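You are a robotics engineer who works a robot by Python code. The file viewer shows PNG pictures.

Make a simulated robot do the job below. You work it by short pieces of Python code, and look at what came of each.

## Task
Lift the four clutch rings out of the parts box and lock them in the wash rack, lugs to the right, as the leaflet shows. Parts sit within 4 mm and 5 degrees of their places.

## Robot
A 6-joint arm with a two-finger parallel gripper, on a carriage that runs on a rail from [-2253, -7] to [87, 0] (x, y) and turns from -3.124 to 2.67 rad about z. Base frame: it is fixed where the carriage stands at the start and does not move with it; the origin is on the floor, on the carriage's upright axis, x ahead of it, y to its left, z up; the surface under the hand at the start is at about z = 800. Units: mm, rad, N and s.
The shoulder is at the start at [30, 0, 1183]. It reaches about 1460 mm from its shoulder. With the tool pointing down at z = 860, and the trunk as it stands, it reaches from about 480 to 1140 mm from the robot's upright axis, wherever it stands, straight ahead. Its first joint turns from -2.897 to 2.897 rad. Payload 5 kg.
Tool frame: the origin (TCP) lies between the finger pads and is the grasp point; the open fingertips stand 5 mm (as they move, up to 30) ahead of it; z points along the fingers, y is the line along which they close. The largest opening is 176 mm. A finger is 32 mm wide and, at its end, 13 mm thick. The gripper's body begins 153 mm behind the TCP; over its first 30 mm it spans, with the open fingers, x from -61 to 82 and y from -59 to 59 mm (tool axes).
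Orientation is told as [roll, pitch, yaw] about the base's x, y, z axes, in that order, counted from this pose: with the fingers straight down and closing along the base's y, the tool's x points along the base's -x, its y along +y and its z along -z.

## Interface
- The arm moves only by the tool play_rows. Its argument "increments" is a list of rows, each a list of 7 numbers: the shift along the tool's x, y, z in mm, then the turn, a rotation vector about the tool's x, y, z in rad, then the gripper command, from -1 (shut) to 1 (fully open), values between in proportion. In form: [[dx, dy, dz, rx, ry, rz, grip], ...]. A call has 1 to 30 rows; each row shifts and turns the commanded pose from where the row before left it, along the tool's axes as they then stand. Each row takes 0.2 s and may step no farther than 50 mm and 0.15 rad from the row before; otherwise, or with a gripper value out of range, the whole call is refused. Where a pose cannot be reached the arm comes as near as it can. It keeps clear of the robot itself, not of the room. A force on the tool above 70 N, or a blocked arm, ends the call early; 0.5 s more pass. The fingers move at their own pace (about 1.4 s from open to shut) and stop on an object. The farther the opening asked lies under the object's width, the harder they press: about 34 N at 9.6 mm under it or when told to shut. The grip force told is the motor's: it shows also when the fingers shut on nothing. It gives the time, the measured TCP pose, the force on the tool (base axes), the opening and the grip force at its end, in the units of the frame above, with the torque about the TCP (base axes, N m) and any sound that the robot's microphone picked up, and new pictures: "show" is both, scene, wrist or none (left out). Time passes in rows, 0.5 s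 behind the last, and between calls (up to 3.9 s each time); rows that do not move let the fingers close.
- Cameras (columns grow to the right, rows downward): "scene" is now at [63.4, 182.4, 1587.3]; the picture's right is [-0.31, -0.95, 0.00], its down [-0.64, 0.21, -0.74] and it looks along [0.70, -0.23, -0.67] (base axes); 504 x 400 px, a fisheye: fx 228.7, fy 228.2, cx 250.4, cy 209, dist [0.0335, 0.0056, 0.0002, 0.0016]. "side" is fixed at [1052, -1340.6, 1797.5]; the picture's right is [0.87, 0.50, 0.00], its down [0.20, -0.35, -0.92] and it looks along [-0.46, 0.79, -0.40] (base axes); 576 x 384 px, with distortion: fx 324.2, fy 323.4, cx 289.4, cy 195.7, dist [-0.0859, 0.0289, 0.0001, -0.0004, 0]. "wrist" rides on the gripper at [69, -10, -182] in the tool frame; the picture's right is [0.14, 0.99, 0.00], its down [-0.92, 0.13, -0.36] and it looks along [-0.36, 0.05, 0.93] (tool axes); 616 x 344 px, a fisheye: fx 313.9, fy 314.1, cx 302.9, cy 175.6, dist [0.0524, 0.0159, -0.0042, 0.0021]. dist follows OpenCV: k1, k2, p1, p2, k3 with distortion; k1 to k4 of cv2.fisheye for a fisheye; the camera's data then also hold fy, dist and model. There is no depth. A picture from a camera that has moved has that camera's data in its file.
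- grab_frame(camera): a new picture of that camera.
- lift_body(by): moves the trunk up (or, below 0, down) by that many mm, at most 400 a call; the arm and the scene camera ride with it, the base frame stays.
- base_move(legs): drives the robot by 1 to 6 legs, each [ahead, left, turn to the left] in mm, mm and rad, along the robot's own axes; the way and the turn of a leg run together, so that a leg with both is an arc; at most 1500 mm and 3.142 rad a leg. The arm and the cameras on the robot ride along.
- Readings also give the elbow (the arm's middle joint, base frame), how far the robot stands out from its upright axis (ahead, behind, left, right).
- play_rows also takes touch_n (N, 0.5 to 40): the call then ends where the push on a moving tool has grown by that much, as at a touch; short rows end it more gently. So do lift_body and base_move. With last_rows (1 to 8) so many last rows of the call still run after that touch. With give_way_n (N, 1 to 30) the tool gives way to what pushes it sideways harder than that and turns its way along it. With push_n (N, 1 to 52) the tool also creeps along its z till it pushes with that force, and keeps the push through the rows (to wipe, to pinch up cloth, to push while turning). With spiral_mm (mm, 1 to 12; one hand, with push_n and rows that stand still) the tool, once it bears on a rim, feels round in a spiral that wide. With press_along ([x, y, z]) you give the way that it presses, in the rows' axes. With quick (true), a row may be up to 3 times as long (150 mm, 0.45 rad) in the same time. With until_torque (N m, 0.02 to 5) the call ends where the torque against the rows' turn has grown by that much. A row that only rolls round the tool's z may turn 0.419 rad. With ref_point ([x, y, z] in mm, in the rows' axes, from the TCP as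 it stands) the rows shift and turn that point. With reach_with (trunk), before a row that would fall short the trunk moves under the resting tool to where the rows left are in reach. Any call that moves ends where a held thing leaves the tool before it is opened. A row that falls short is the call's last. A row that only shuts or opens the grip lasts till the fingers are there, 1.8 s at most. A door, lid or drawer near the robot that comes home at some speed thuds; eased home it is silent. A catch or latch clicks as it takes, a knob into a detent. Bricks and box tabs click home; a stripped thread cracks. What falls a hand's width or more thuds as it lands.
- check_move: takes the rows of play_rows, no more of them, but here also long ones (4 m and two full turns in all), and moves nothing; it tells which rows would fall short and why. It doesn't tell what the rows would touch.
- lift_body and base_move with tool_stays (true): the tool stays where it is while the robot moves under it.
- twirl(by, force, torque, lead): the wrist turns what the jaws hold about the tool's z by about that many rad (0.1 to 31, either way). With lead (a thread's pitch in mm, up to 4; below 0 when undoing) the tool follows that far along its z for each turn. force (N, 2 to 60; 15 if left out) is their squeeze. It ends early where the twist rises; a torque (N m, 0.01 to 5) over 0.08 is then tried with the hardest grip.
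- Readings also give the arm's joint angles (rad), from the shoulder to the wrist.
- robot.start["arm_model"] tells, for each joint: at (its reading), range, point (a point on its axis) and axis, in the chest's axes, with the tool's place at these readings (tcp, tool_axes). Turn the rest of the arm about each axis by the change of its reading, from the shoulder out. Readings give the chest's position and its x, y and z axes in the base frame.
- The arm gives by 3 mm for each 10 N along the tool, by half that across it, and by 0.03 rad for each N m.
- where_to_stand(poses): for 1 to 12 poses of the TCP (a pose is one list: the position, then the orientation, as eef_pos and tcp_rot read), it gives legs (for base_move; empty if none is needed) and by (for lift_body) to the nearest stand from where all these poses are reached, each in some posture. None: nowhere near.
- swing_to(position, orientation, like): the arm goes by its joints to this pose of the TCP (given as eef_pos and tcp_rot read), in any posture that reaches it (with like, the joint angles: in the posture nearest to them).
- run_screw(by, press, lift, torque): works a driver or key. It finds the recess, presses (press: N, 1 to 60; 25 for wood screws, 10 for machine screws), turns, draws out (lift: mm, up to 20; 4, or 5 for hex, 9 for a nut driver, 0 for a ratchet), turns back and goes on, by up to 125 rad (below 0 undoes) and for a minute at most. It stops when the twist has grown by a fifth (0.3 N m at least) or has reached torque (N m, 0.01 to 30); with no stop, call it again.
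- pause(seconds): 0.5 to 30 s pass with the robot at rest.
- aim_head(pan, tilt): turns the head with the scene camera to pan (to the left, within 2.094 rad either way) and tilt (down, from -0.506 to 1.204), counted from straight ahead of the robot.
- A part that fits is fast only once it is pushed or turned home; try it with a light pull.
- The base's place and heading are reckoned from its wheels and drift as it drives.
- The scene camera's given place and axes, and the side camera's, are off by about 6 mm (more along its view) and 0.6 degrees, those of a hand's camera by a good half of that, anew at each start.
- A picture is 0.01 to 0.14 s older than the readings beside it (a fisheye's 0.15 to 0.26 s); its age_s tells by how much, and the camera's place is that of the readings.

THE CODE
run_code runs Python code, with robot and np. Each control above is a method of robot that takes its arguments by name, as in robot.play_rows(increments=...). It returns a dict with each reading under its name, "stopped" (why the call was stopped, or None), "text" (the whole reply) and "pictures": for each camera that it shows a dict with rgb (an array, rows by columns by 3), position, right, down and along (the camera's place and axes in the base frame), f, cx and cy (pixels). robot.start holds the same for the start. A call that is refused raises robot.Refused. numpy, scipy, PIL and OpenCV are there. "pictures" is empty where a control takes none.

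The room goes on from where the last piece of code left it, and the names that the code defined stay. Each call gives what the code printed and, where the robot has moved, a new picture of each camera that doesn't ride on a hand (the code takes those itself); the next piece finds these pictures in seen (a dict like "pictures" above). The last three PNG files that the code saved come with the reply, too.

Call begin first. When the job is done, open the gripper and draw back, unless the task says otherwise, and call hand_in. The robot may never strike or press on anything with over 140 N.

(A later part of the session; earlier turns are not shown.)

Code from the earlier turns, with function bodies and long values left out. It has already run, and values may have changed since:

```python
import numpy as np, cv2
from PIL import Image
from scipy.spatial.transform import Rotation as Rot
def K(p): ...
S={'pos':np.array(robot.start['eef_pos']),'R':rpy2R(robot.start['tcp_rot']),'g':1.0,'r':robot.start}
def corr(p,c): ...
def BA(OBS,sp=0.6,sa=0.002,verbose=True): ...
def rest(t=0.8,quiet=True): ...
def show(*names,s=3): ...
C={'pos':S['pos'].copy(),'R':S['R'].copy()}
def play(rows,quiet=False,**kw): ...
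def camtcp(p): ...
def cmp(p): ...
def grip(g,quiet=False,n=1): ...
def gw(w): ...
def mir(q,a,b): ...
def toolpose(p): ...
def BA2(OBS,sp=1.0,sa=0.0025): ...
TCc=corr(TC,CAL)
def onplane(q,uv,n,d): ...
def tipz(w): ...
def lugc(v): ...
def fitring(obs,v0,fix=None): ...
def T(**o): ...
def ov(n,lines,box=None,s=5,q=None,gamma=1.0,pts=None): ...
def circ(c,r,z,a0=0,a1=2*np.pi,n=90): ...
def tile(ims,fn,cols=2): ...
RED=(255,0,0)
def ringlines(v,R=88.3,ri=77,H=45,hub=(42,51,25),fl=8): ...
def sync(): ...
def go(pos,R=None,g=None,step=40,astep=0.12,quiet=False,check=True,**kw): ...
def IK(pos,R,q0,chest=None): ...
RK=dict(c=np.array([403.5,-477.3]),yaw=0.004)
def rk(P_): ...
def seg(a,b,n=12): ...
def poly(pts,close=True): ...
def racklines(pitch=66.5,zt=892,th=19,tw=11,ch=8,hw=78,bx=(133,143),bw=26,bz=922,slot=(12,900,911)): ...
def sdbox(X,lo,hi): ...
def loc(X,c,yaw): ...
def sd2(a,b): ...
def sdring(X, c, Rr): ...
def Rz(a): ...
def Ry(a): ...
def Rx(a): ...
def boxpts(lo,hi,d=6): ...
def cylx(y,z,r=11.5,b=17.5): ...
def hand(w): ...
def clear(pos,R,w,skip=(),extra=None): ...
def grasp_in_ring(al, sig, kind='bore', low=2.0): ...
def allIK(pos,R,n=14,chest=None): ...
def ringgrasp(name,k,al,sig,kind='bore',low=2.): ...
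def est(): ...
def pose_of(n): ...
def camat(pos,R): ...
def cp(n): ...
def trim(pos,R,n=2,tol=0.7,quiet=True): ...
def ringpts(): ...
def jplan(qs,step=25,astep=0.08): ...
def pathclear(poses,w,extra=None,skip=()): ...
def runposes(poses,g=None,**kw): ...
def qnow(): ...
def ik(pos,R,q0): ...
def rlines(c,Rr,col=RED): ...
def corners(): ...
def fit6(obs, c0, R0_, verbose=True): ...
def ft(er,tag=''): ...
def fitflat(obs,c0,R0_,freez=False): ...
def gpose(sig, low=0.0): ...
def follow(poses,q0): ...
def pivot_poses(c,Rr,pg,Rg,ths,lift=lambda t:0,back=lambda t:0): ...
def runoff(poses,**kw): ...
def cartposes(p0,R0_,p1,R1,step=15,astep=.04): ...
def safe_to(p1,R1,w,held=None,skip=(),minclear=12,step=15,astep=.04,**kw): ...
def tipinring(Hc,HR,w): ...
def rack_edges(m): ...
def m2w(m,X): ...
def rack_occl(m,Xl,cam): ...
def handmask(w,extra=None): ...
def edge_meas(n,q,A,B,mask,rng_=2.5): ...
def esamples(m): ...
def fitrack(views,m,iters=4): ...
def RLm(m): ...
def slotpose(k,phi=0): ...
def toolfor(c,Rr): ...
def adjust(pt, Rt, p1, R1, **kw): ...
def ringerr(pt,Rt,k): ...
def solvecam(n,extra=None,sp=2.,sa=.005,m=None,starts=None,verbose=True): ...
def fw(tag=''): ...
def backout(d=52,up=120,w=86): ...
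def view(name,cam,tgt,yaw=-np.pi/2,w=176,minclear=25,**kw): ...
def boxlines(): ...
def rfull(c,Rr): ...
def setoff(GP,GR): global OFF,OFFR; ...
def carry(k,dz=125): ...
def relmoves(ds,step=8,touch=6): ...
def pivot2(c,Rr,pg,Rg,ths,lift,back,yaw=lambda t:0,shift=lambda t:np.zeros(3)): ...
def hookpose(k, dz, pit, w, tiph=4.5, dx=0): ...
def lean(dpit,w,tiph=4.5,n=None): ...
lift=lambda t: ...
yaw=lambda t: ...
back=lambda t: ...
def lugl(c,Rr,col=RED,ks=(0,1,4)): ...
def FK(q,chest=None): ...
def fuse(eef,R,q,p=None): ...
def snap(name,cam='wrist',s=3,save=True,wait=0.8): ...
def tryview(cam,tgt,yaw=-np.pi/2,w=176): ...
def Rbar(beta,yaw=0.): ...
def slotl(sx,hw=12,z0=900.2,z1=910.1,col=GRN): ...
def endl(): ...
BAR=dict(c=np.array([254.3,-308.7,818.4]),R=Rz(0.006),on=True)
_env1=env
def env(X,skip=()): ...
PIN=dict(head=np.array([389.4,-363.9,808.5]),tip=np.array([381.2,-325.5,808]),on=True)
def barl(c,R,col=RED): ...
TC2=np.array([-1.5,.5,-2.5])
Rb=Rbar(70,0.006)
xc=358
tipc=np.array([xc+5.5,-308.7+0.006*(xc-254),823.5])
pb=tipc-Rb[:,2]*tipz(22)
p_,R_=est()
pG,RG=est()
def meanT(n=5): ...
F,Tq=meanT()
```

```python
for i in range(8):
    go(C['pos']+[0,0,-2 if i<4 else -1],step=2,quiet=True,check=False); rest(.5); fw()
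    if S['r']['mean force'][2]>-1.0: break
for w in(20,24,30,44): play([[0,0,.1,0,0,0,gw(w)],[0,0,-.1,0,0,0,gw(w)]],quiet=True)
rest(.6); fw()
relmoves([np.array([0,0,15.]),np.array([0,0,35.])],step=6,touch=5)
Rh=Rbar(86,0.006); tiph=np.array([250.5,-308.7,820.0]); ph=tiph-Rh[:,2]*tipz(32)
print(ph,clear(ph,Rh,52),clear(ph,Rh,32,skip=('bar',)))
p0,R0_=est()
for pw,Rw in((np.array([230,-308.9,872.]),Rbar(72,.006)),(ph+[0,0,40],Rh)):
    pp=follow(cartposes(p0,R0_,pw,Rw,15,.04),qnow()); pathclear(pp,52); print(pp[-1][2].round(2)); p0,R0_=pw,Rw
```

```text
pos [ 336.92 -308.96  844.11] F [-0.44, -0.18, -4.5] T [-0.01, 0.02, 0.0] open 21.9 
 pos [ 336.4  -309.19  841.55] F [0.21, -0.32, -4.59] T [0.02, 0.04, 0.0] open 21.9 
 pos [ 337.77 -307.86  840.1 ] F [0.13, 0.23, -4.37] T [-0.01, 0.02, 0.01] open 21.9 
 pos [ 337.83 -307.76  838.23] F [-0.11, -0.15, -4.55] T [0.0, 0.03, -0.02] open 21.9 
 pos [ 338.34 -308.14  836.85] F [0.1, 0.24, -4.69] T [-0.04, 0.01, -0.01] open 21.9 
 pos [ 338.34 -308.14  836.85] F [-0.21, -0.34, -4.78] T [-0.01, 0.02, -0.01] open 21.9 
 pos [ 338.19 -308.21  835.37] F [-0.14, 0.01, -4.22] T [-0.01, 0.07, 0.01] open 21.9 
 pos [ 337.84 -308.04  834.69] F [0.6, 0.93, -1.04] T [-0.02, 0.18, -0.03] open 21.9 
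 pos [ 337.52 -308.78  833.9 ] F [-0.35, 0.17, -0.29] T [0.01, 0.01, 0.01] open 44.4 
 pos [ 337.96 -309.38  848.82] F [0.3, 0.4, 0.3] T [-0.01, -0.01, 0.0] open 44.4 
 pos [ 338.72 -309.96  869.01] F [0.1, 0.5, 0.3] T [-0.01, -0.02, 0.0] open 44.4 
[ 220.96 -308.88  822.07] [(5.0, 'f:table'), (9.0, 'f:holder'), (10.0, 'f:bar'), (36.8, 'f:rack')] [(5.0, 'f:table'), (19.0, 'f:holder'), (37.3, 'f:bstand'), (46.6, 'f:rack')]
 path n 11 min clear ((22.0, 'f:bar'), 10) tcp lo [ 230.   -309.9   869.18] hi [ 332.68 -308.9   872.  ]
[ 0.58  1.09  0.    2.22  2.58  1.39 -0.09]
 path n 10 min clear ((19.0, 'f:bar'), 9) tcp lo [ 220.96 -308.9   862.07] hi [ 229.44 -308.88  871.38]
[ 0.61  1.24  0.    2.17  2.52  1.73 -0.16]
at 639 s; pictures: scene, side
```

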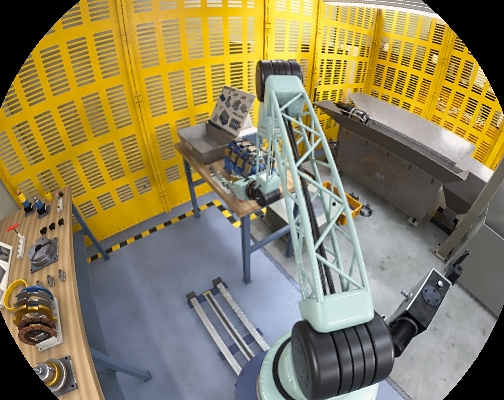

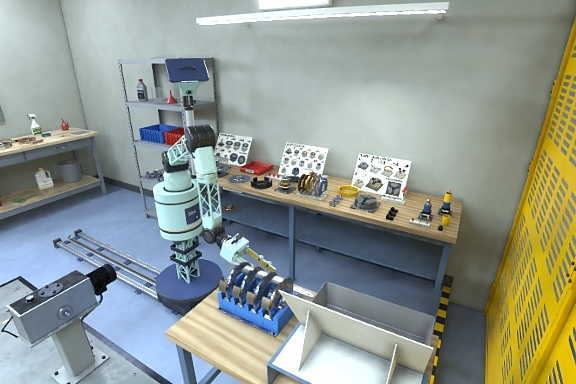

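```python
S['g']=gw(47)
safe_to(np.array([230,-308.9,874.]),Rbar(72,.006),47); safe_to(ph+[0,0,40],Rh,47); trim(ph+[0,0,28]-TC2,Rh); snap('y7',wait=.5,save=False)
def shifted(n,d):
    q=dict(cp(n)); q['position']=q['position']+np.array(d,float); return q
Image.fromarray(ov('y7',barl(BAR['c'],BAR['R'])+[(circ([198.7,-388.6],4.3,821),RED)],box=[200,0,480,300],s=5,q=shifted('y7',TC2))).save('o.png')
```

```text
path n 11 min clear ((22.9, 'f:bar'), 10) tcp lo [ 230.   -309.9   869.29] hi [ 332.68 -308.9   874.  ]
t 642.1 pos [228.7, -308.4, 873.8] rot [0.006, 1.247, -3.133] F [0.6, 0.0, -0.8] T [0.01, 0.0, 0.0] open 47.3 gf 0.1 stop None
    {'joint angles': [0.574, 1.077, 0.0, 2.222, 2.585, 1.379, -0.089], "joints allow a turn about the tool's z of": [2.967, -2.793]}
 path n 10 min clear ((17.8, 'f:bar'), 9) tcp lo [ 220.96 -308.88  862.07] hi [ 229.11 -306.64  873.65]
t 644.5 pos [220.1, -311.0, 858.9] rot [-0.011, 1.512, 3.132] F [1.0, -1.5, -1.3] T [0.0, -0.04, 0.07] open 47.3 gf 0.1 stop None
    {'joint angles': [0.606, 1.251, 0.0, 2.169, 2.525, 1.738, -0.159], "joints allow a turn about the tool's z of": [3.142, -2.793]}
  trim err [-0.49  0.12  0.13] [ 1.13  5.39 -0.87]
at 648 s; pictures: scene, side, o.png
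```

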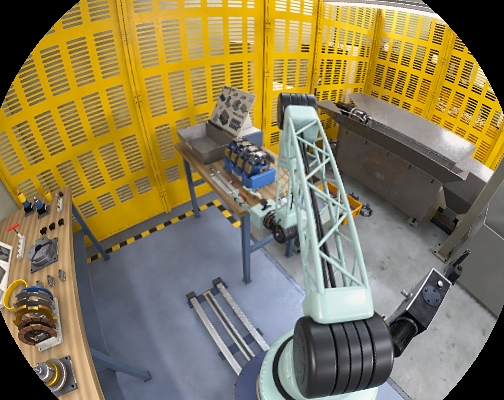

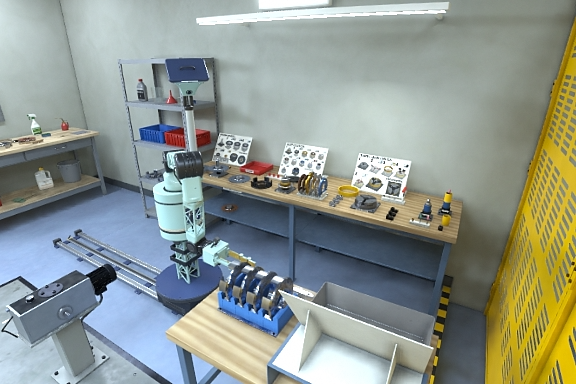

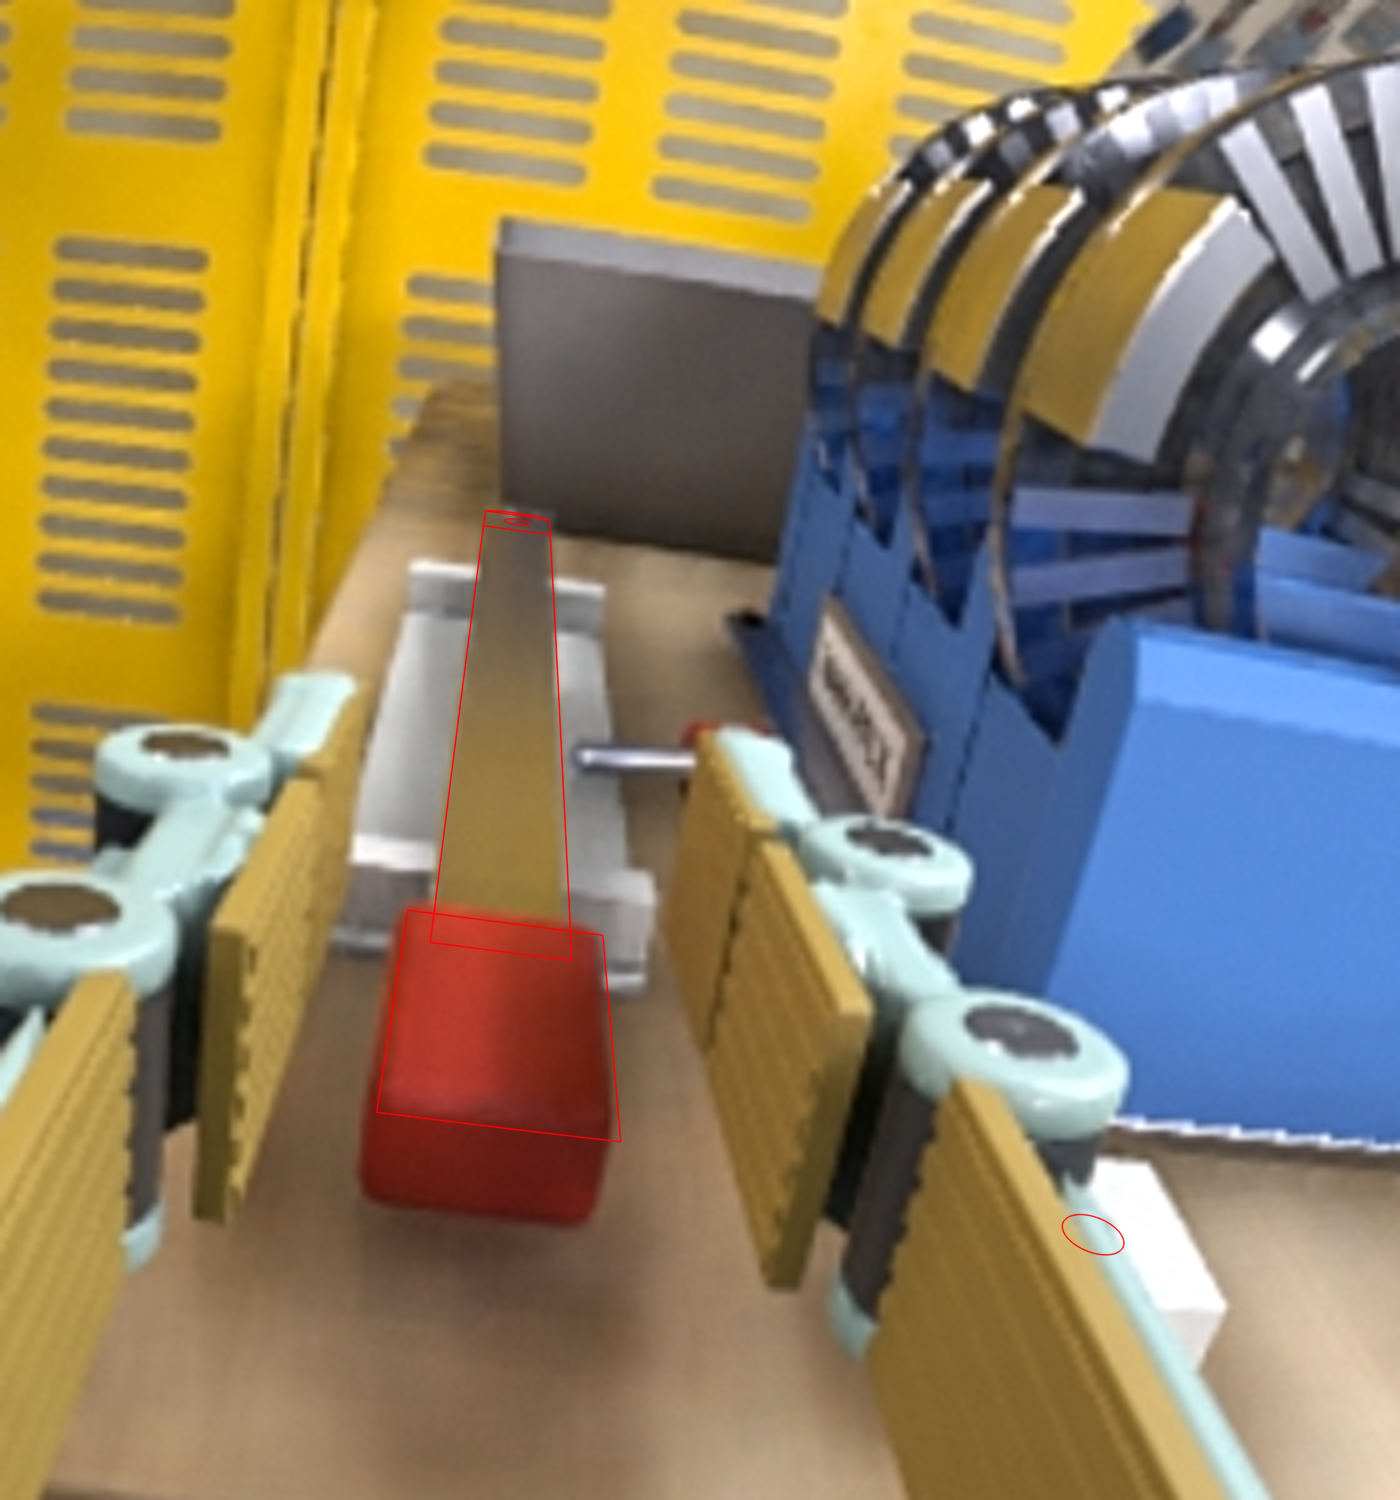

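```python
relmoves([np.array([0,.6,-15.]),np.array([0,.6,-22.]),np.array([0,.6,-27.])],step=4,touch=5); rest(.8); fw()
p_,R_=est(); print(p_+TC2-ph, Rot.from_matrix(R_@Rh.T).as_rotvec()*1e3)
for w in(40,35,31,27): play([[0,0,.1,0,0,0,gw(w)],[0,0,-.1,0,0,0,gw(w)]],quiet=True)
rest(.5); fw(); grip(-1); rest(.8); fw(); snap('y8',wait=0,save=False); pG,RG=est()
go(C['pos']+[0,0,14],step=2,quiet=True); F,Tq=meanT(3); print(F,Tq,est()[0]-pG,Rot.from_matrix(est()[1]@RG.T).as_rotvec()*1e3); snap('y9',wait=0,save=False)
rest(4); snap('y10',wait=0)
tile([ov(n,[],box=[270,50,350,230],s=7) for n in('y8','y9','y10')],'o.png',cols=3)
```

```text
pos [ 221.79 -309.23  837.79] F [-0.4, -0.2, 0.0] T [0.0, -0.03, 0.02] open 47.3 
 pos [ 221.06 -308.78  832.58] F [-0.8, -0.6, 0.4] T [0.03, 0.02, -0.02] open 47.3 
 pos [ 221.57 -309.26  826.12] F [-0.5, 0.3, -1.0] T [-0.01, 0.0, 0.03] open 47.3 
 pos [ 221.8  -309.66  826.26] F [-0.29, -0.2, 0.07] T [-0.02, -0.04, -0.01] open 47.3 
[-0.66 -0.28  1.7 ] [ 0.23  4.82 -2.09]
 pos [ 222.8  -308.26  826.09] F [0.03, -0.02, 0.37] T [-0.03, 0.1, -0.02] open 31.9 
t 656.0 pos [222.0, -309.0, 824.6] rot [-0.017, 1.499, 3.124] F [-0.2, 0.1, 0.0] T [0.0, 0.02, -0.01] open 31.9 gf 32.4 stop None
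    {'mean force': [-0.02, -0.35, 0.1], 'joint angles': [0.6, 1.302, 0.0, 2.133, 2.532, 1.744, -0.166], "joints allow a turn about the tool's z of": [3.142, -2.793]}
 pos [ 222.73 -308.04  825.84] F [-0.57, 0.19, 0.53] T [0.02, 0.03, 0.02] open 31.9 
[-0.13 -0.06 -3.35] [ 0.01  0.26 -0.02] [-0.96 -0.93 12.8 ] [ 2.65 -5.52 -3.9 ]
at 664 s; pictures: scene, side, y10.png, o.png
```

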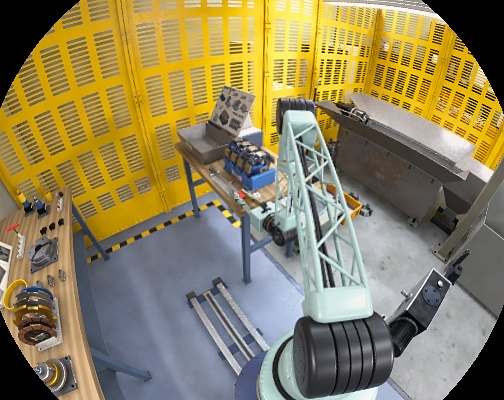

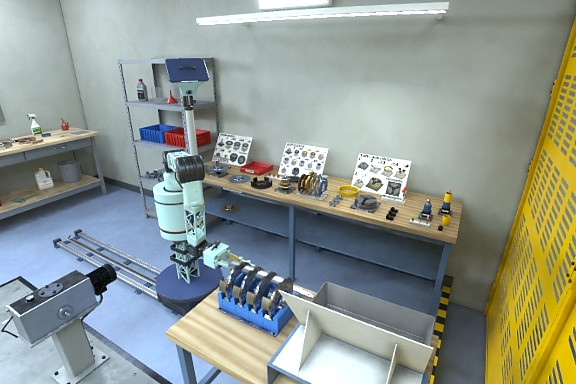

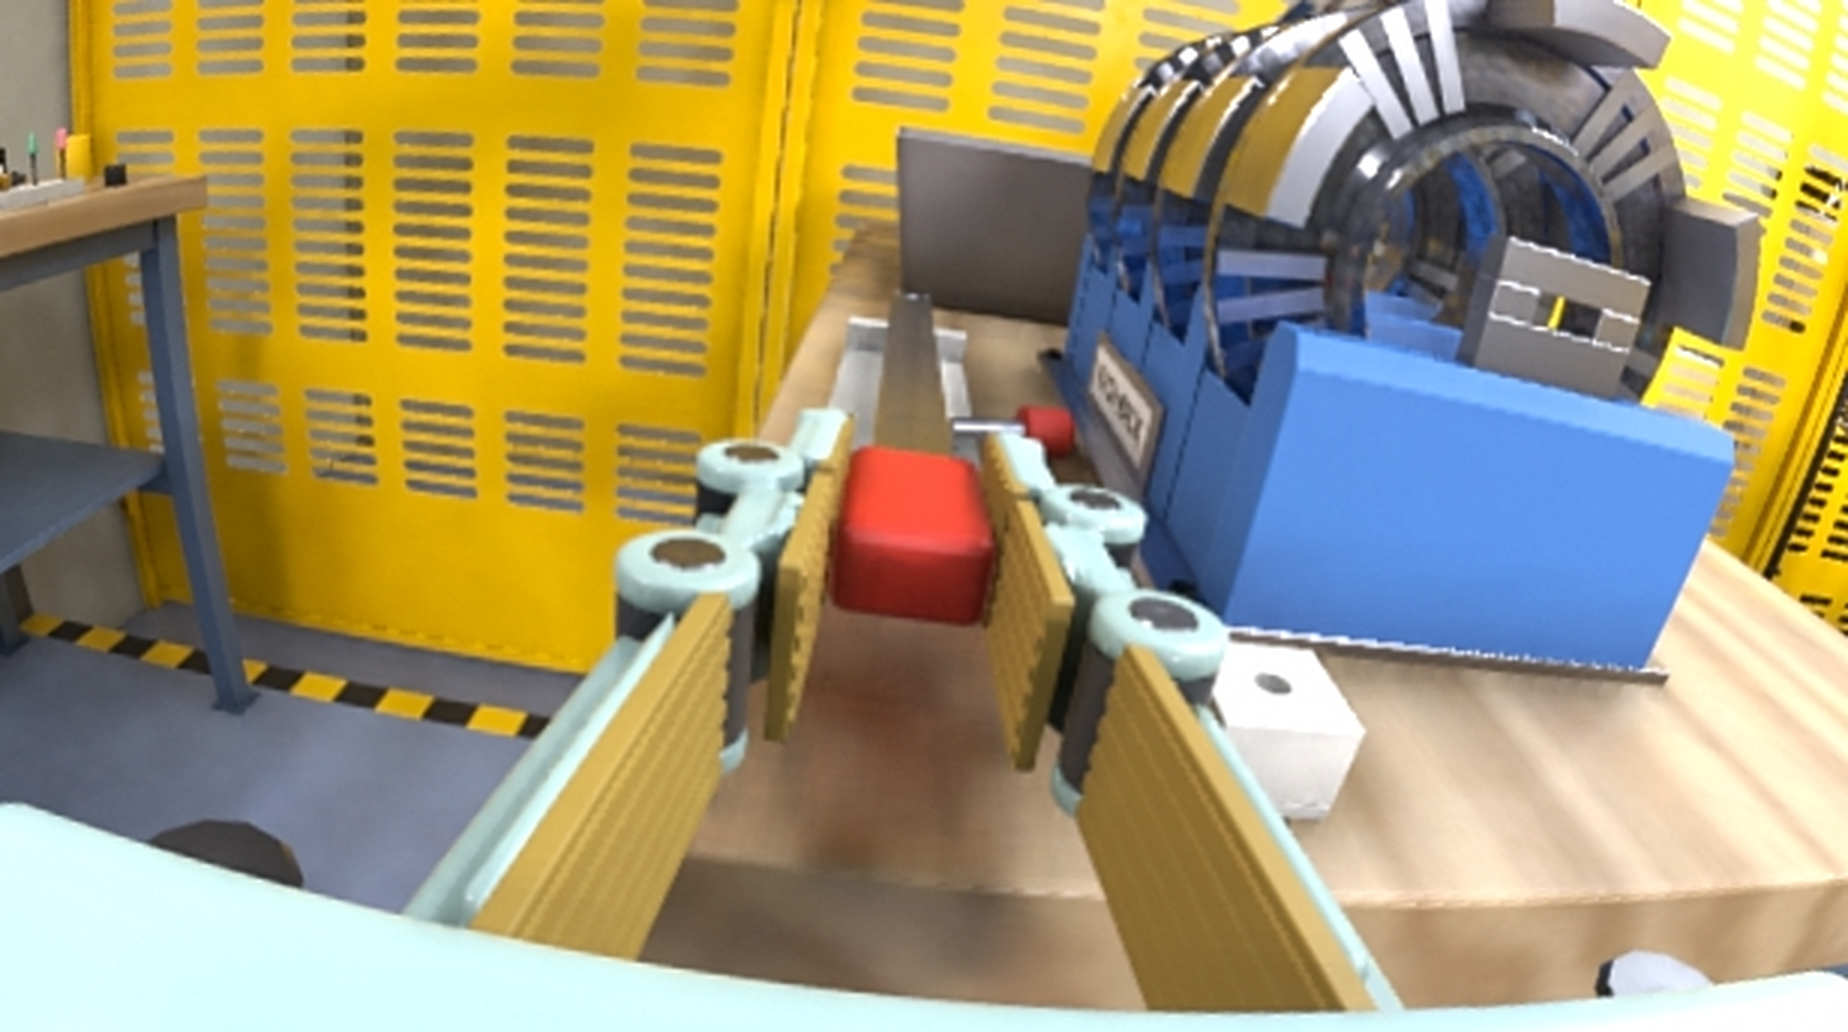

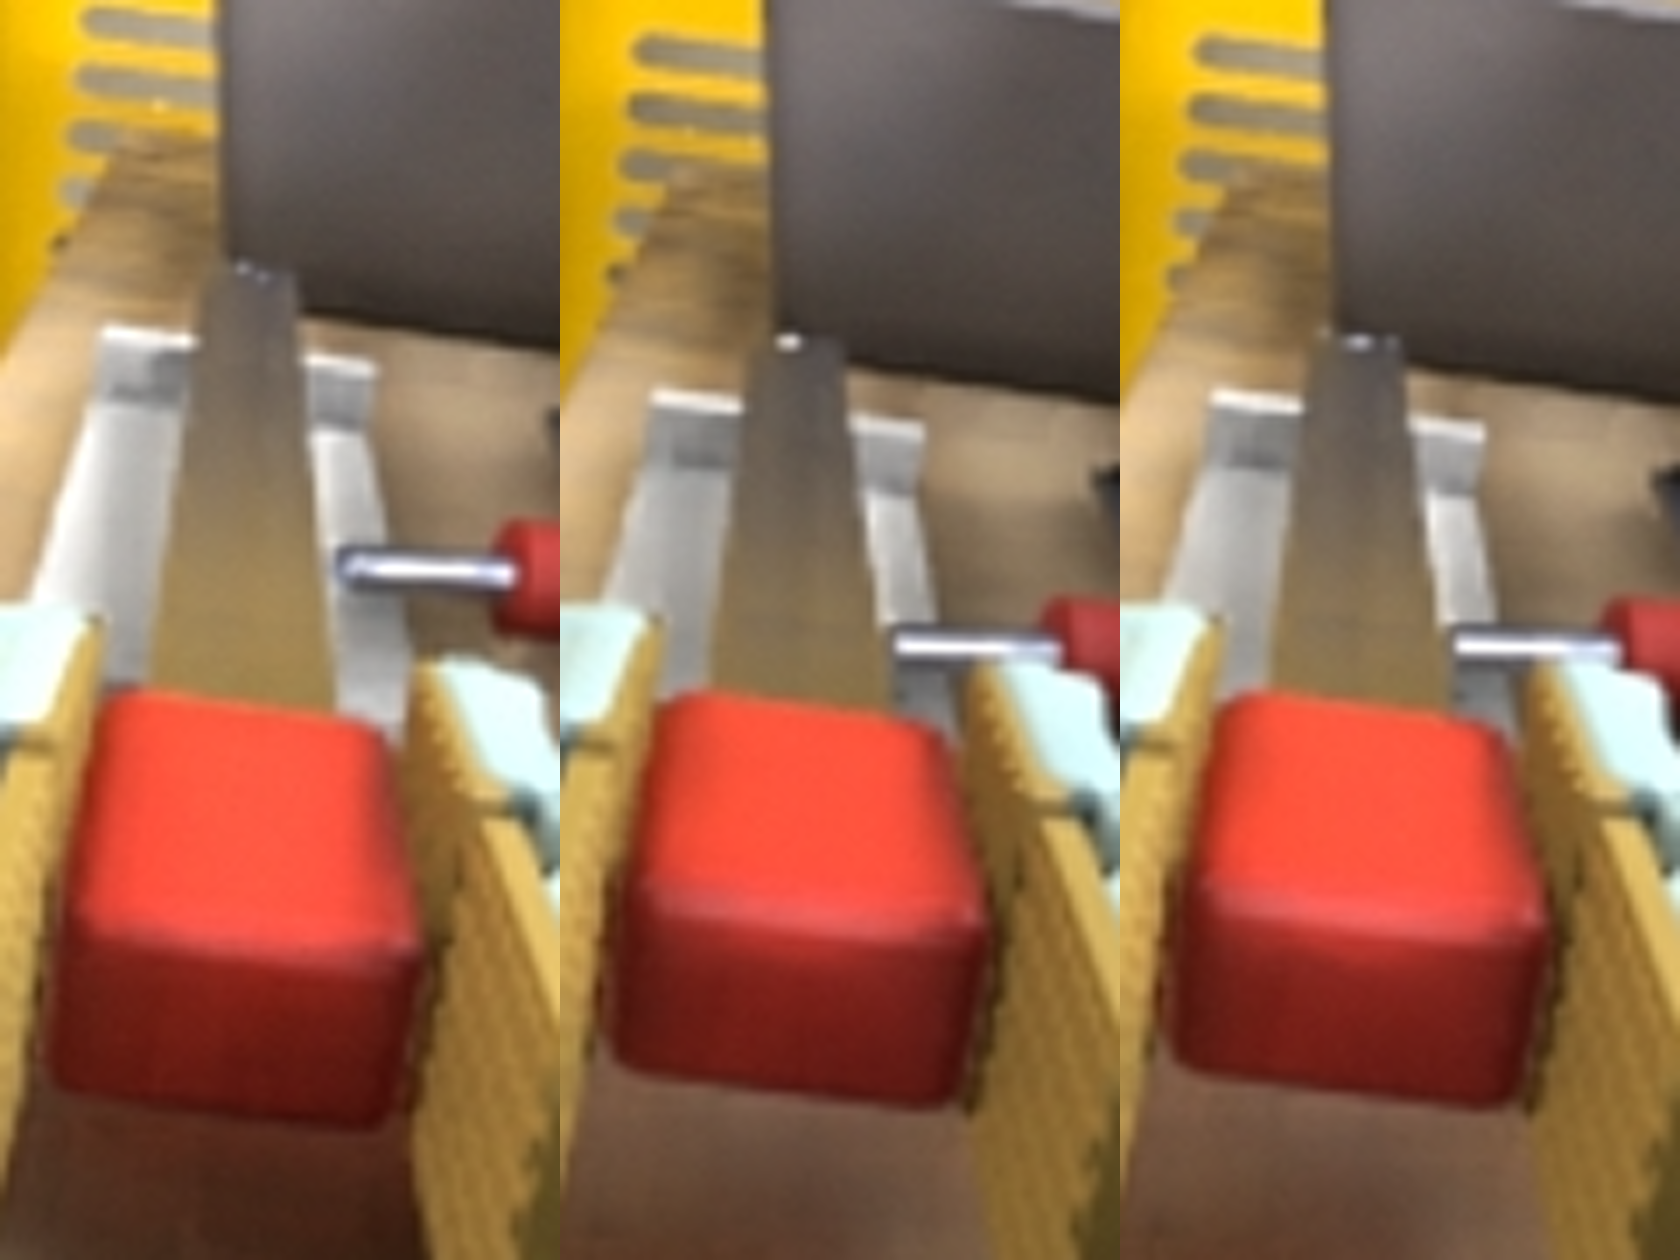

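```python
for i in range(9):
    go(C['pos']+[0,0,-2 if i<6 else -1],step=2,quiet=True,check=False); rest(.5); fw()
    if est()[0][2]<pG[2]+.6 and i>=5: break
for w in(30,34,40,47): play([[0,0,.1,0,0,0,gw(w)],[0,0,-.1,0,0,0,gw(w)]],quiet=True)
rest(.6); fw()
relmoves([np.array([0,0,15.]),np.array([0,0,42.])],step=6,touch=5)
Rb=Rbar(70,0.006); xc=325.3
tipc=np.array([xc+5.5,-308.2+0.006*(xc-254),824.6]); pb=tipc-Rb[:,2]*tipz(22)
print(pb,clear(pb,Rb,40),clear(pb,Rb,22,skip=('bar',)))
safe_to(np.array([235,-308.5,878.]),Rbar(72,.006),47); S['g']=gw(40)
safe_to(pb+[0,0,35],Rb,40,step=15); trim(pb+[0,0,28]-TC2,Rb); snap('y11',wait=.5,save=False)
Image.fromarray(ov('y11',barl(BAR['c'],BAR['R']),box=[230,20,400,344],s=5,q=shifted('y11',TC2))).save('o.png')
```

```text
pos [ 223.55 -308.65  838.35] F [0.16, -0.3, -3.2] T [0.0, -0.08, 0.0] open 31.9 
 pos [ 223.83 -308.89  836.71] F [-0.07, 0.03, -2.02] T [0.0, -0.23, 0.05] open 31.9 
 pos [ 223.47 -309.02  834.98] F [-0.6, -0.12, -2.0] T [-0.01, -0.19, 0.02] open 31.9 
 pos [ 223.06 -309.34  832.21] F [0.93, 0.45, -1.9] T [-0.03, -0.22, 0.09] open 31.9 
 pos [ 222.84 -309.51  830.12] F [-0.39, -0.56, -1.97] T [-0.07, -0.22, 0.06] open 31.9 
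 pos [ 223.91 -308.75  828.44] F [-0.4, -0.22, -2.47] T [-0.05, -0.11, -0.08] open 31.9 
 pos [ 223.7  -309.19  828.34] F [-0.17, -0.28, -1.8] T [-0.04, -0.19, -0.03] open 31.9 
 pos [ 222.96 -308.79  827.53] F [-0.2, -0.35, -1.84] T [-0.01, -0.2, 0.06] open 31.9 
 pos [ 222.01 -309.55  826.55] F [0.13, 0.26, -2.44] T [-0.02, -0.15, -0.02] open 31.9 
 pos [ 221.99 -309.13  825.63] F [0.2, 0.28, 0.12] T [-0.01, 0.01, 0.01] open 47.1 
 pos [ 223.59 -308.3   841.2 ] F [1.0, -0.1, 0.4] T [0.02, 0.0, -0.01] open 47.1 
 pos [ 223.   -310.37  868.35] F [0.5, -0.1, -0.2] T [0.02, -0.01, 0.02] open 47.1 
[ 303.54 -307.94  834.52] [(3.0, 'f:bstand'), (7.9, 'f:bar'), (10.3, 'f:table'), (28.0, 'f:holder')] [(3.1, 'f:bstand'), (10.6, 'f:table'), (32.2, 'f:holder'), (36.4, 'b:table')]
 path n 10 min clear ((23.4, 'f:bar'), 0) tcp lo [ 223.75 -310.26  868.95] hi [ 235.  -308.5  878. ]
t 682.1 pos [233.9, -308.6, 875.4] rot [-0.016, 1.262, 3.131] F [-0.2, -0.3, -0.4] T [0.03, -0.02, 0.01] open 47.1 gf 0.0 stop None
    {'joint angles': [0.574, 1.082, 0.0, 2.213, 2.583, 1.389, -0.08], "joints allow a turn about the tool's z of": [2.967, -2.793]}
 path n 8 min clear ((23.5, 'f:bar'), 7) tcp lo [ 239.95 -307.94  869.52] hi [ 303.54 -307.44  875.29]
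t 684.1 pos [301.4, -307.6, 870.4] rot [-0.003, 1.22, -3.137] F [0.1, -0.1, -0.2] T [0.01, -0.01, -0.01] open 40.5 gf 0.1 stop None
    {'joint angles': [0.511, 1.07, 0.0, 2.084, 2.628, 1.23, -0.007], "joints allow a turn about the tool's z of": [2.967, -2.967]}
  trim err [-0.28  0.48 -0.82] [-0.58  1.53  1.07]
at 687 s; pictures: scene, side, o.png
```

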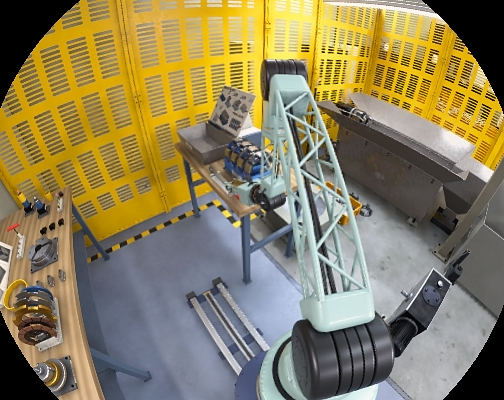

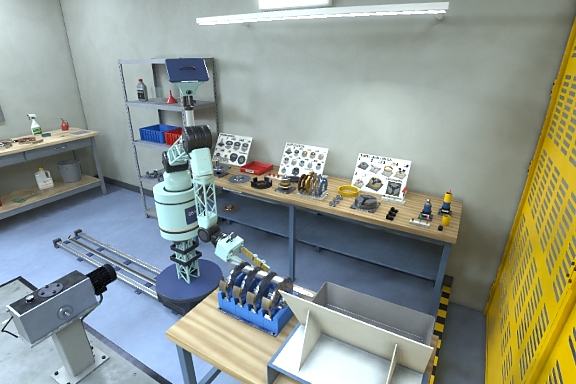

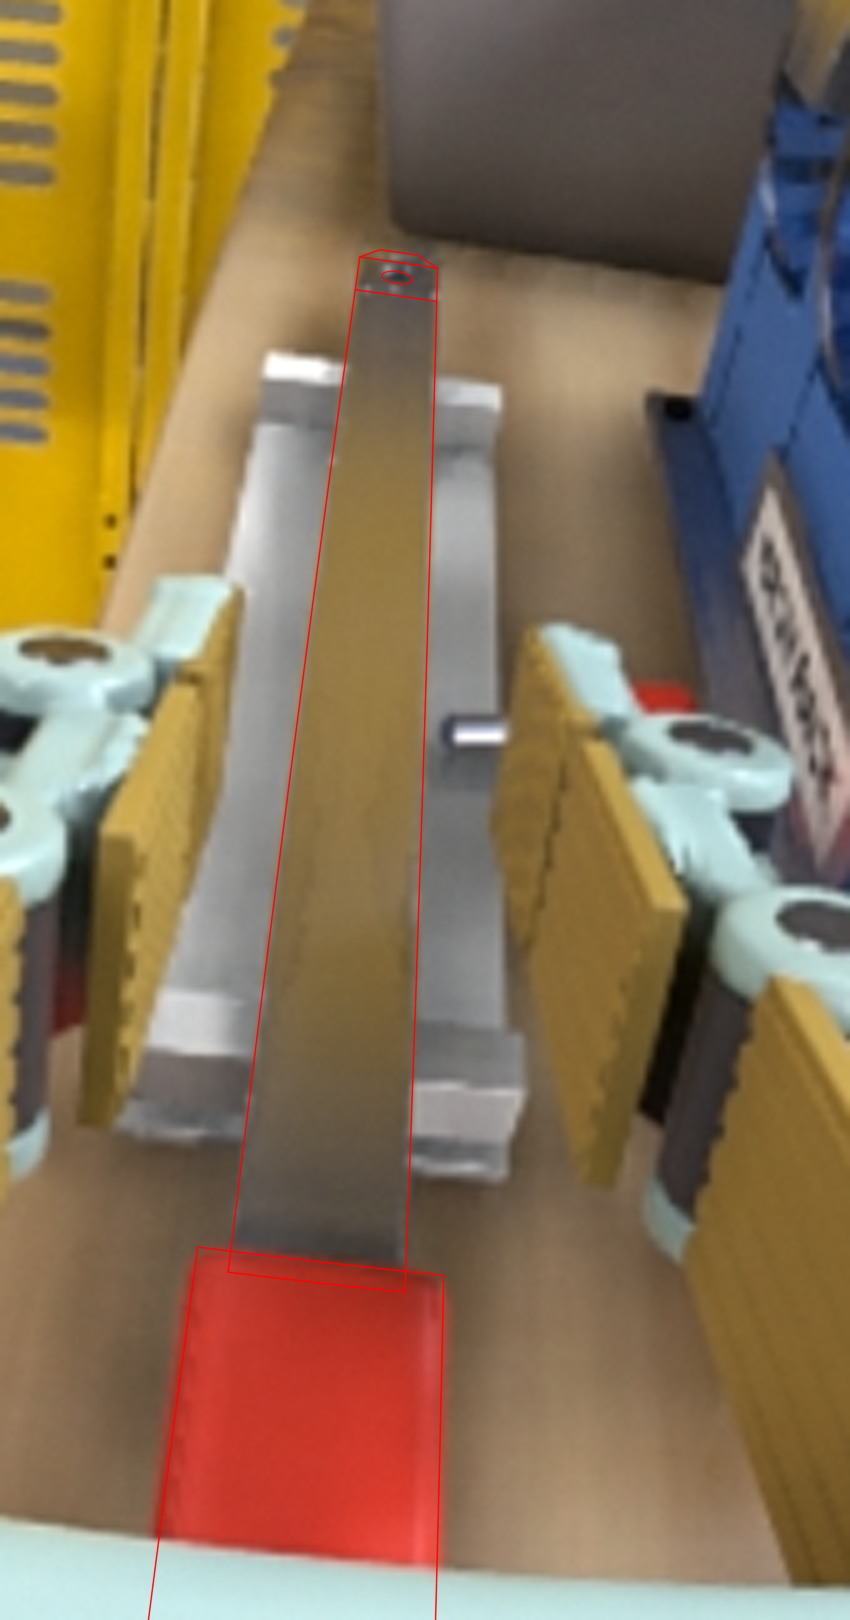

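```python
relmoves([np.array([0,-.6,-15.]),np.array([0,-.6,-22.]),np.array([0,-.6,-26.8])],step=4,touch=5); rest(.8); fw()
p_,R_=est(); print(p_+TC2-pb, Rot.from_matrix(R_@Rb.T).as_rotvec()*1e3)
for w in(33,28,24,20): play([[0,0,.1,0,0,0,gw(w)],[0,0,-.1,0,0,0,gw(w)]],quiet=True)
rest(.5); fw(); grip(-1); rest(.8); fw(); snap('y12',wait=0,save=False); pG,RG=est()
go(C['pos']+[0,0,14],step=2,quiet=True); F,Tq=meanT(3); print(F,Tq,est()[0]-pG,Rot.from_matrix(est()[1]@RG.T).as_rotvec()*1e3); snap('y13',wait=0,save=False)
go(C['pos']+[0,0,15],step=15,quiet=True);go(C['pos']+[0,0,-15],step=15,quiet=True)
rest(3); fw(); snap('y14',wait=0)
tile([ov(n,[],box=[270,40,350,300],s=6) for n in('y12','y13','y14')],'o.png',cols=3)
```

```text
pos [ 304.74 -307.88  849.32] F [0.1, -0.4, 0.5] T [0.0, -0.06, -0.02] open 40.5 
 pos [ 305.13 -309.44  842.87] F [-0.3, 0.9, 0.0] T [-0.03, 0.03, -0.02] open 40.5 
 pos [ 304.16 -308.37  837.67] F [0.5, 0.6, 0.4] T [0.0, -0.04, 0.02] open 40.5 
 pos [ 304.42 -308.59  838.78] F [-0.27, -0.06, -0.17] T [0.02, 0.0, 0.01] open 40.5 
[-0.62 -0.15  1.75] [-0.16  1.94  0.5 ]
 pos [ 305.82 -308.9   838.71] F [-0.89, -0.74, -0.13] T [-0.02, 0.02, -0.04] open 21.8 
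t 696.1 pos [305.0, -308.8, 837.6] rot [0.001, 1.217, -3.138] F [0.1, 0.4, 0.4] T [0.0, -0.06, 0.01] open 21.8 gf 31.4 stop None
    {'mean force': [-0.3, -0.8, -0.15], 'joint angles': [0.511, 1.122, 0.0, 2.054, 2.635, 1.25, -0.019], "joints allow a turn about the tool's z of": [2.967, -2.967]}
 pos [ 305.87 -309.06  838.71] F [-0.19, -0.49, 0.17] T [0.02, -0.03, -0.01] open 21.8 
[-0.12 -0.09 -4.87] [-0.01  0.17 -0.02] [-0.56 -0.07 13.55] [ 2.87 -3.37 -1.27]
 pos [ 305.21 -309.62  850.65] F [-0.02, 0.03, -4.5] T [0.02, 0.16, 0.02] open 21.8
at 704 s; pictures: scene, side, y14.png, o.png
```

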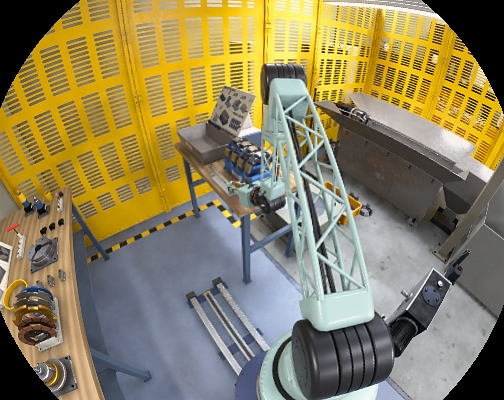

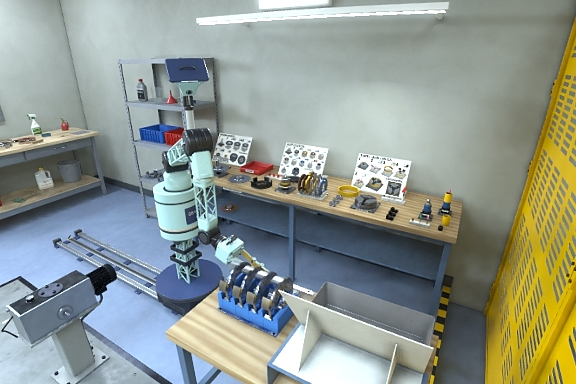

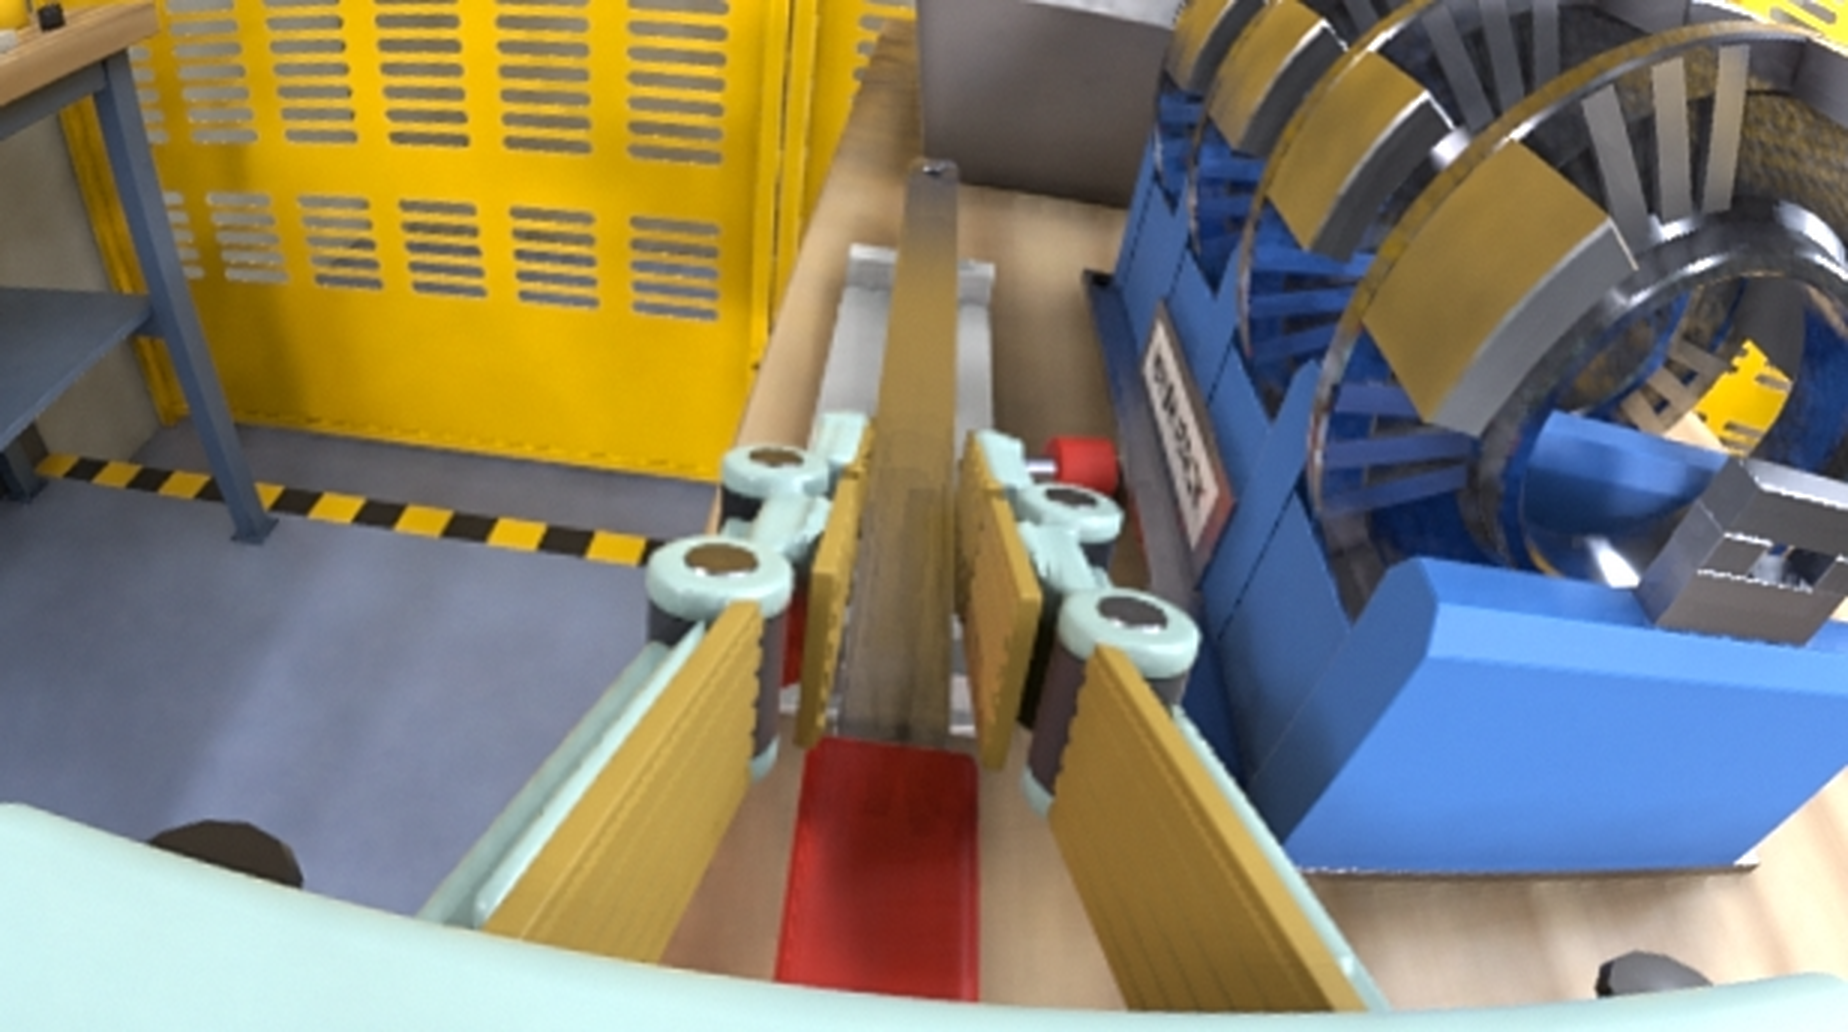

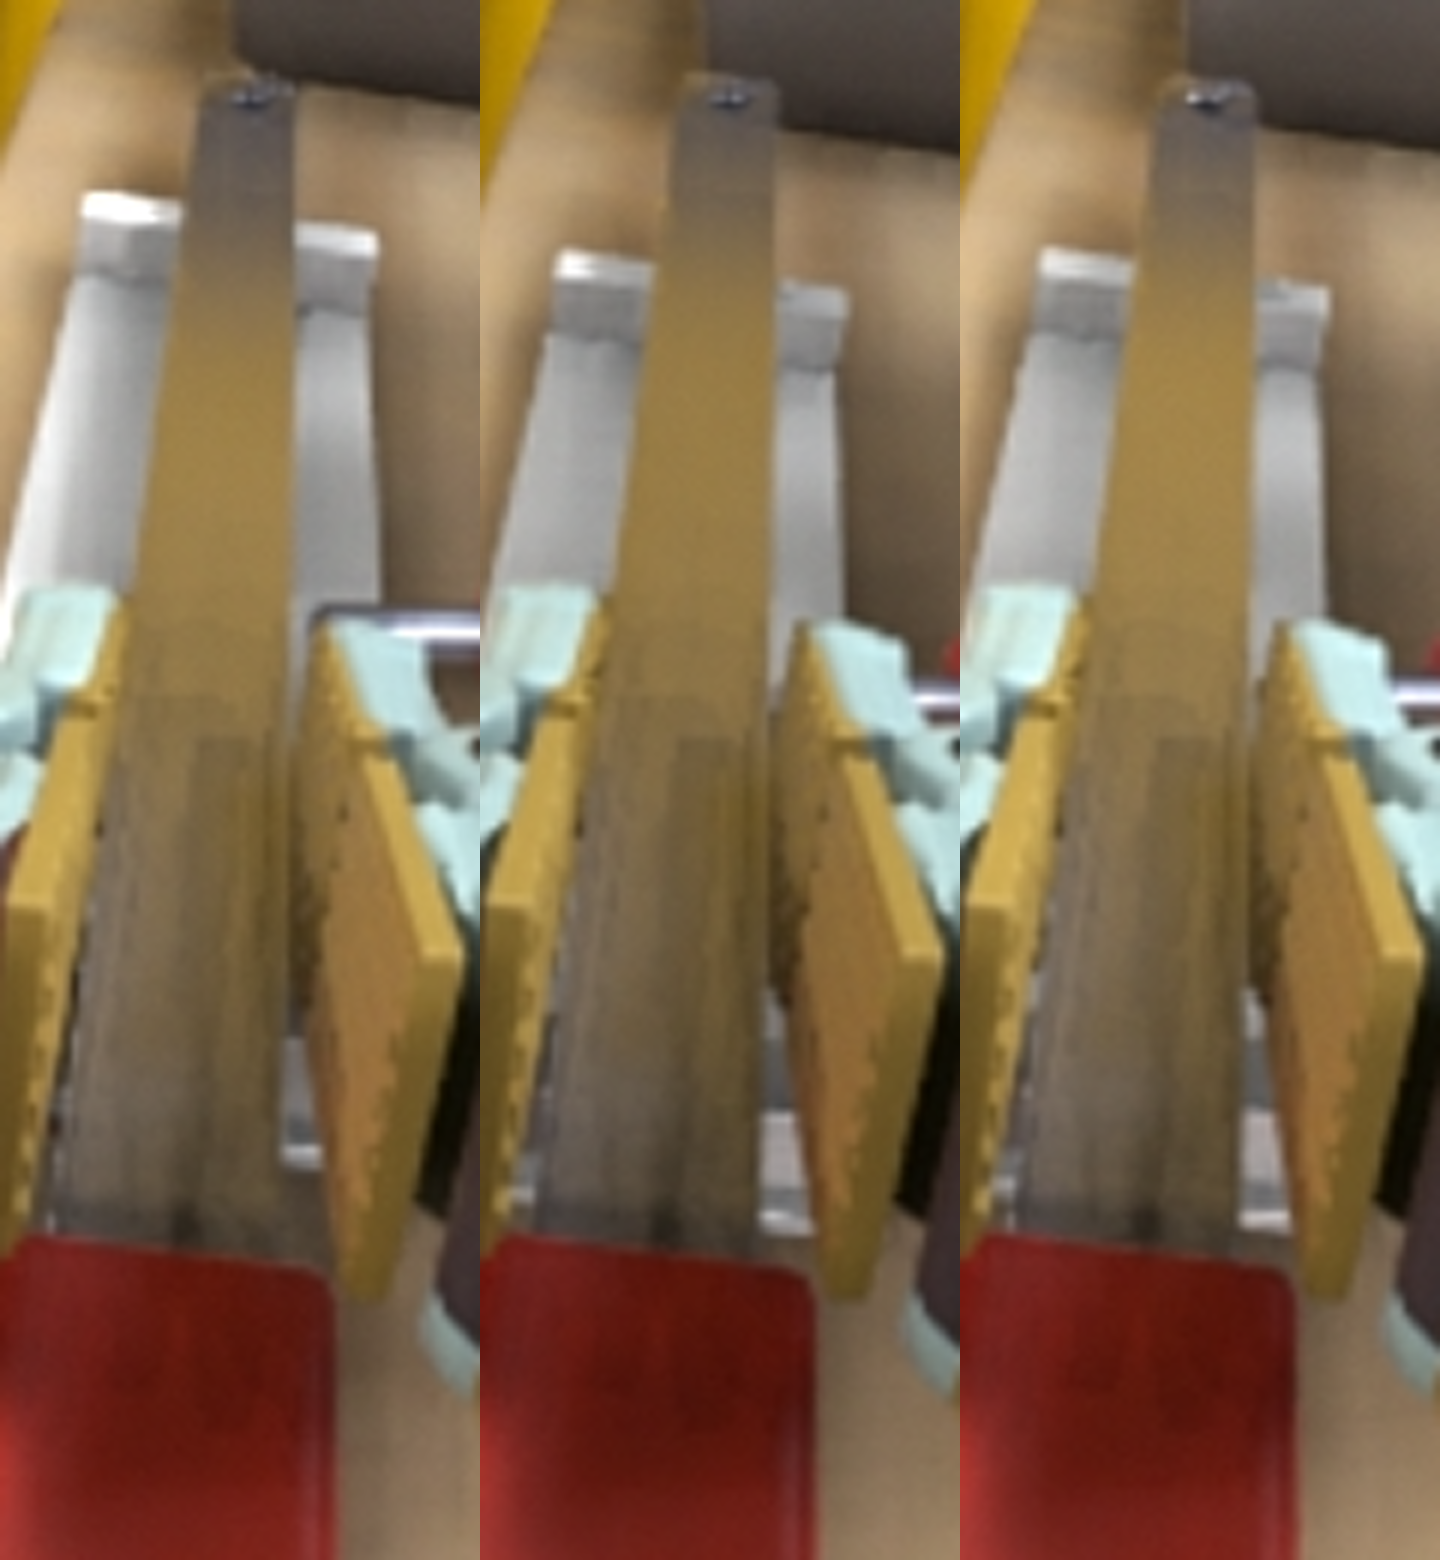

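```python
BRt=RG.T@BAR['R']; Bct=RG.T@(BAR['c']-(pG+TC2)); BAR['on']=False
BP=np.vstack([boxpts([0,-11,-4],[316,11,4],6),boxpts([316,-6,-2],[329,6,2],4),boxpts([-55,-16,-10],[0,16,10],6)])
heldb=BP@BRt.T+Bct
Image.fromarray(ov('y14',barl(Bct,BRt),box=[250,40,370,344],s=6,q=TCc)).save('o.png')
ZS=905.8
def bartool(tipx,dy=0,dz=0,pitch=0):   # true tool pose that puts bar tip at rack-local x=tipx
    R=Rz(RK['yaw'])@Ry(pitch); c=rk([tipx,dy,ZS+dz])[0]-R@np.array([329,0,0]); Rt=R@BRt.T; return c-Rt@Bct,Rt
p1,R1=bartool(-142.9-25); print(p1)
p0,R0_=est()
safe_to(np.r_[p0[0]-10,p0[1],1050],R1,22,heldb,step=12,minclear=8)
safe_to(np.r_[200,-477,1050],R1,22,heldb,step=14)
safe_to(np.r_[p1[:2],1050],R1,22,heldb,step=14)
safe_to(p1-TC2,R1,22,heldb,step=12); trim(p1-TC2,R1); fw(); snap('z1',wait=.5)
```

```text
[ -42.97 -479.29  923.61]
 path n 20 min clear ((19.9, 'x:bstand'), 0) tcp lo [ 295.21 -309.62  856.25] hi [ 304.93 -309.62 1050.  ]
t 708.7 pos [294.0, -309.4, 1052.0] rot [0.012, 1.217, -3.128] F [-0.2, -0.3, -3.5] T [0.03, 0.18, 0.0] open 21.8 gf 31.1 stop None
    {'joint angles': [0.517, 0.77, 0.0, 2.169, 2.576, 1.045, 0.112], "joints allow a turn about the tool's z of": [2.793, -2.967]}
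 path n 17 min clear ((32.2, 'x:S2'), 16) tcp lo [ 200. -477. 1050.] hi [ 291.68 -314.43 1052.49]
t 712.6 pos [199.4, -480.2, 1048.5] rot [0.005, 1.216, -3.139] F [0.5, 0.2, -4.6] T [-0.01, 0.16, -0.03] open 21.8 gf 31.8 stop None
    {'joint angles': [0.817, 0.789, 0.0, 2.101, 2.239, 1.052, 0.208], "joints allow a turn about the tool's z of": [2.793, -3.142]}
 path n 21 min clear ((31.3, 'x:S2'), 0) tcp lo [ -42.97 -479.29 1049.6 ] hi [ 193.68 -478.81 1050.  ]
t 717.2 pos [-43.3, -478.8, 1048.0] rot [-0.002, 1.221, 3.134] F [0.0, -0.6, -4.7] T [0.02, 0.15, 0.05] open 21.8 gf 31.9 stop None
    {'joint angles': [1.166, 0.74, 0.0, 2.4, 1.977, 1.22, 0.003], "joints allow a turn about the tool's z of": [2.967, -2.967]}
 path n 14 min clear ((23.4, 'x:brk'), 13) tcp lo [ -42.74 -479.79  926.11] hi [ -41.47 -477.34 1043.56]
t 720.4 pos [-43.6, -479.6, 924.8] rot [0.0, 1.218, -3.139] F [-0.8, 0.4, -4.5] T [-0.02, 0.13, -0.05] open 21.8 gf 31.9 stop None
    {'joint angles': [1.168, 0.974, 0.0, 2.351, 2.026, 1.295, -0.176], "joints allow a turn about the tool's z of": [3.142, -2.793]}
  trim err [ 0.76 -1.06  1.42] [-3.16 -0.94 -4.91]
 pos [ -40.71 -480.85  927.52] F [-0.09, 0.28, -4.97] T [0.02, 0.2, 0.02] open 21.8
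at 724 s; pictures: scene, side, o.png, z1.png
```

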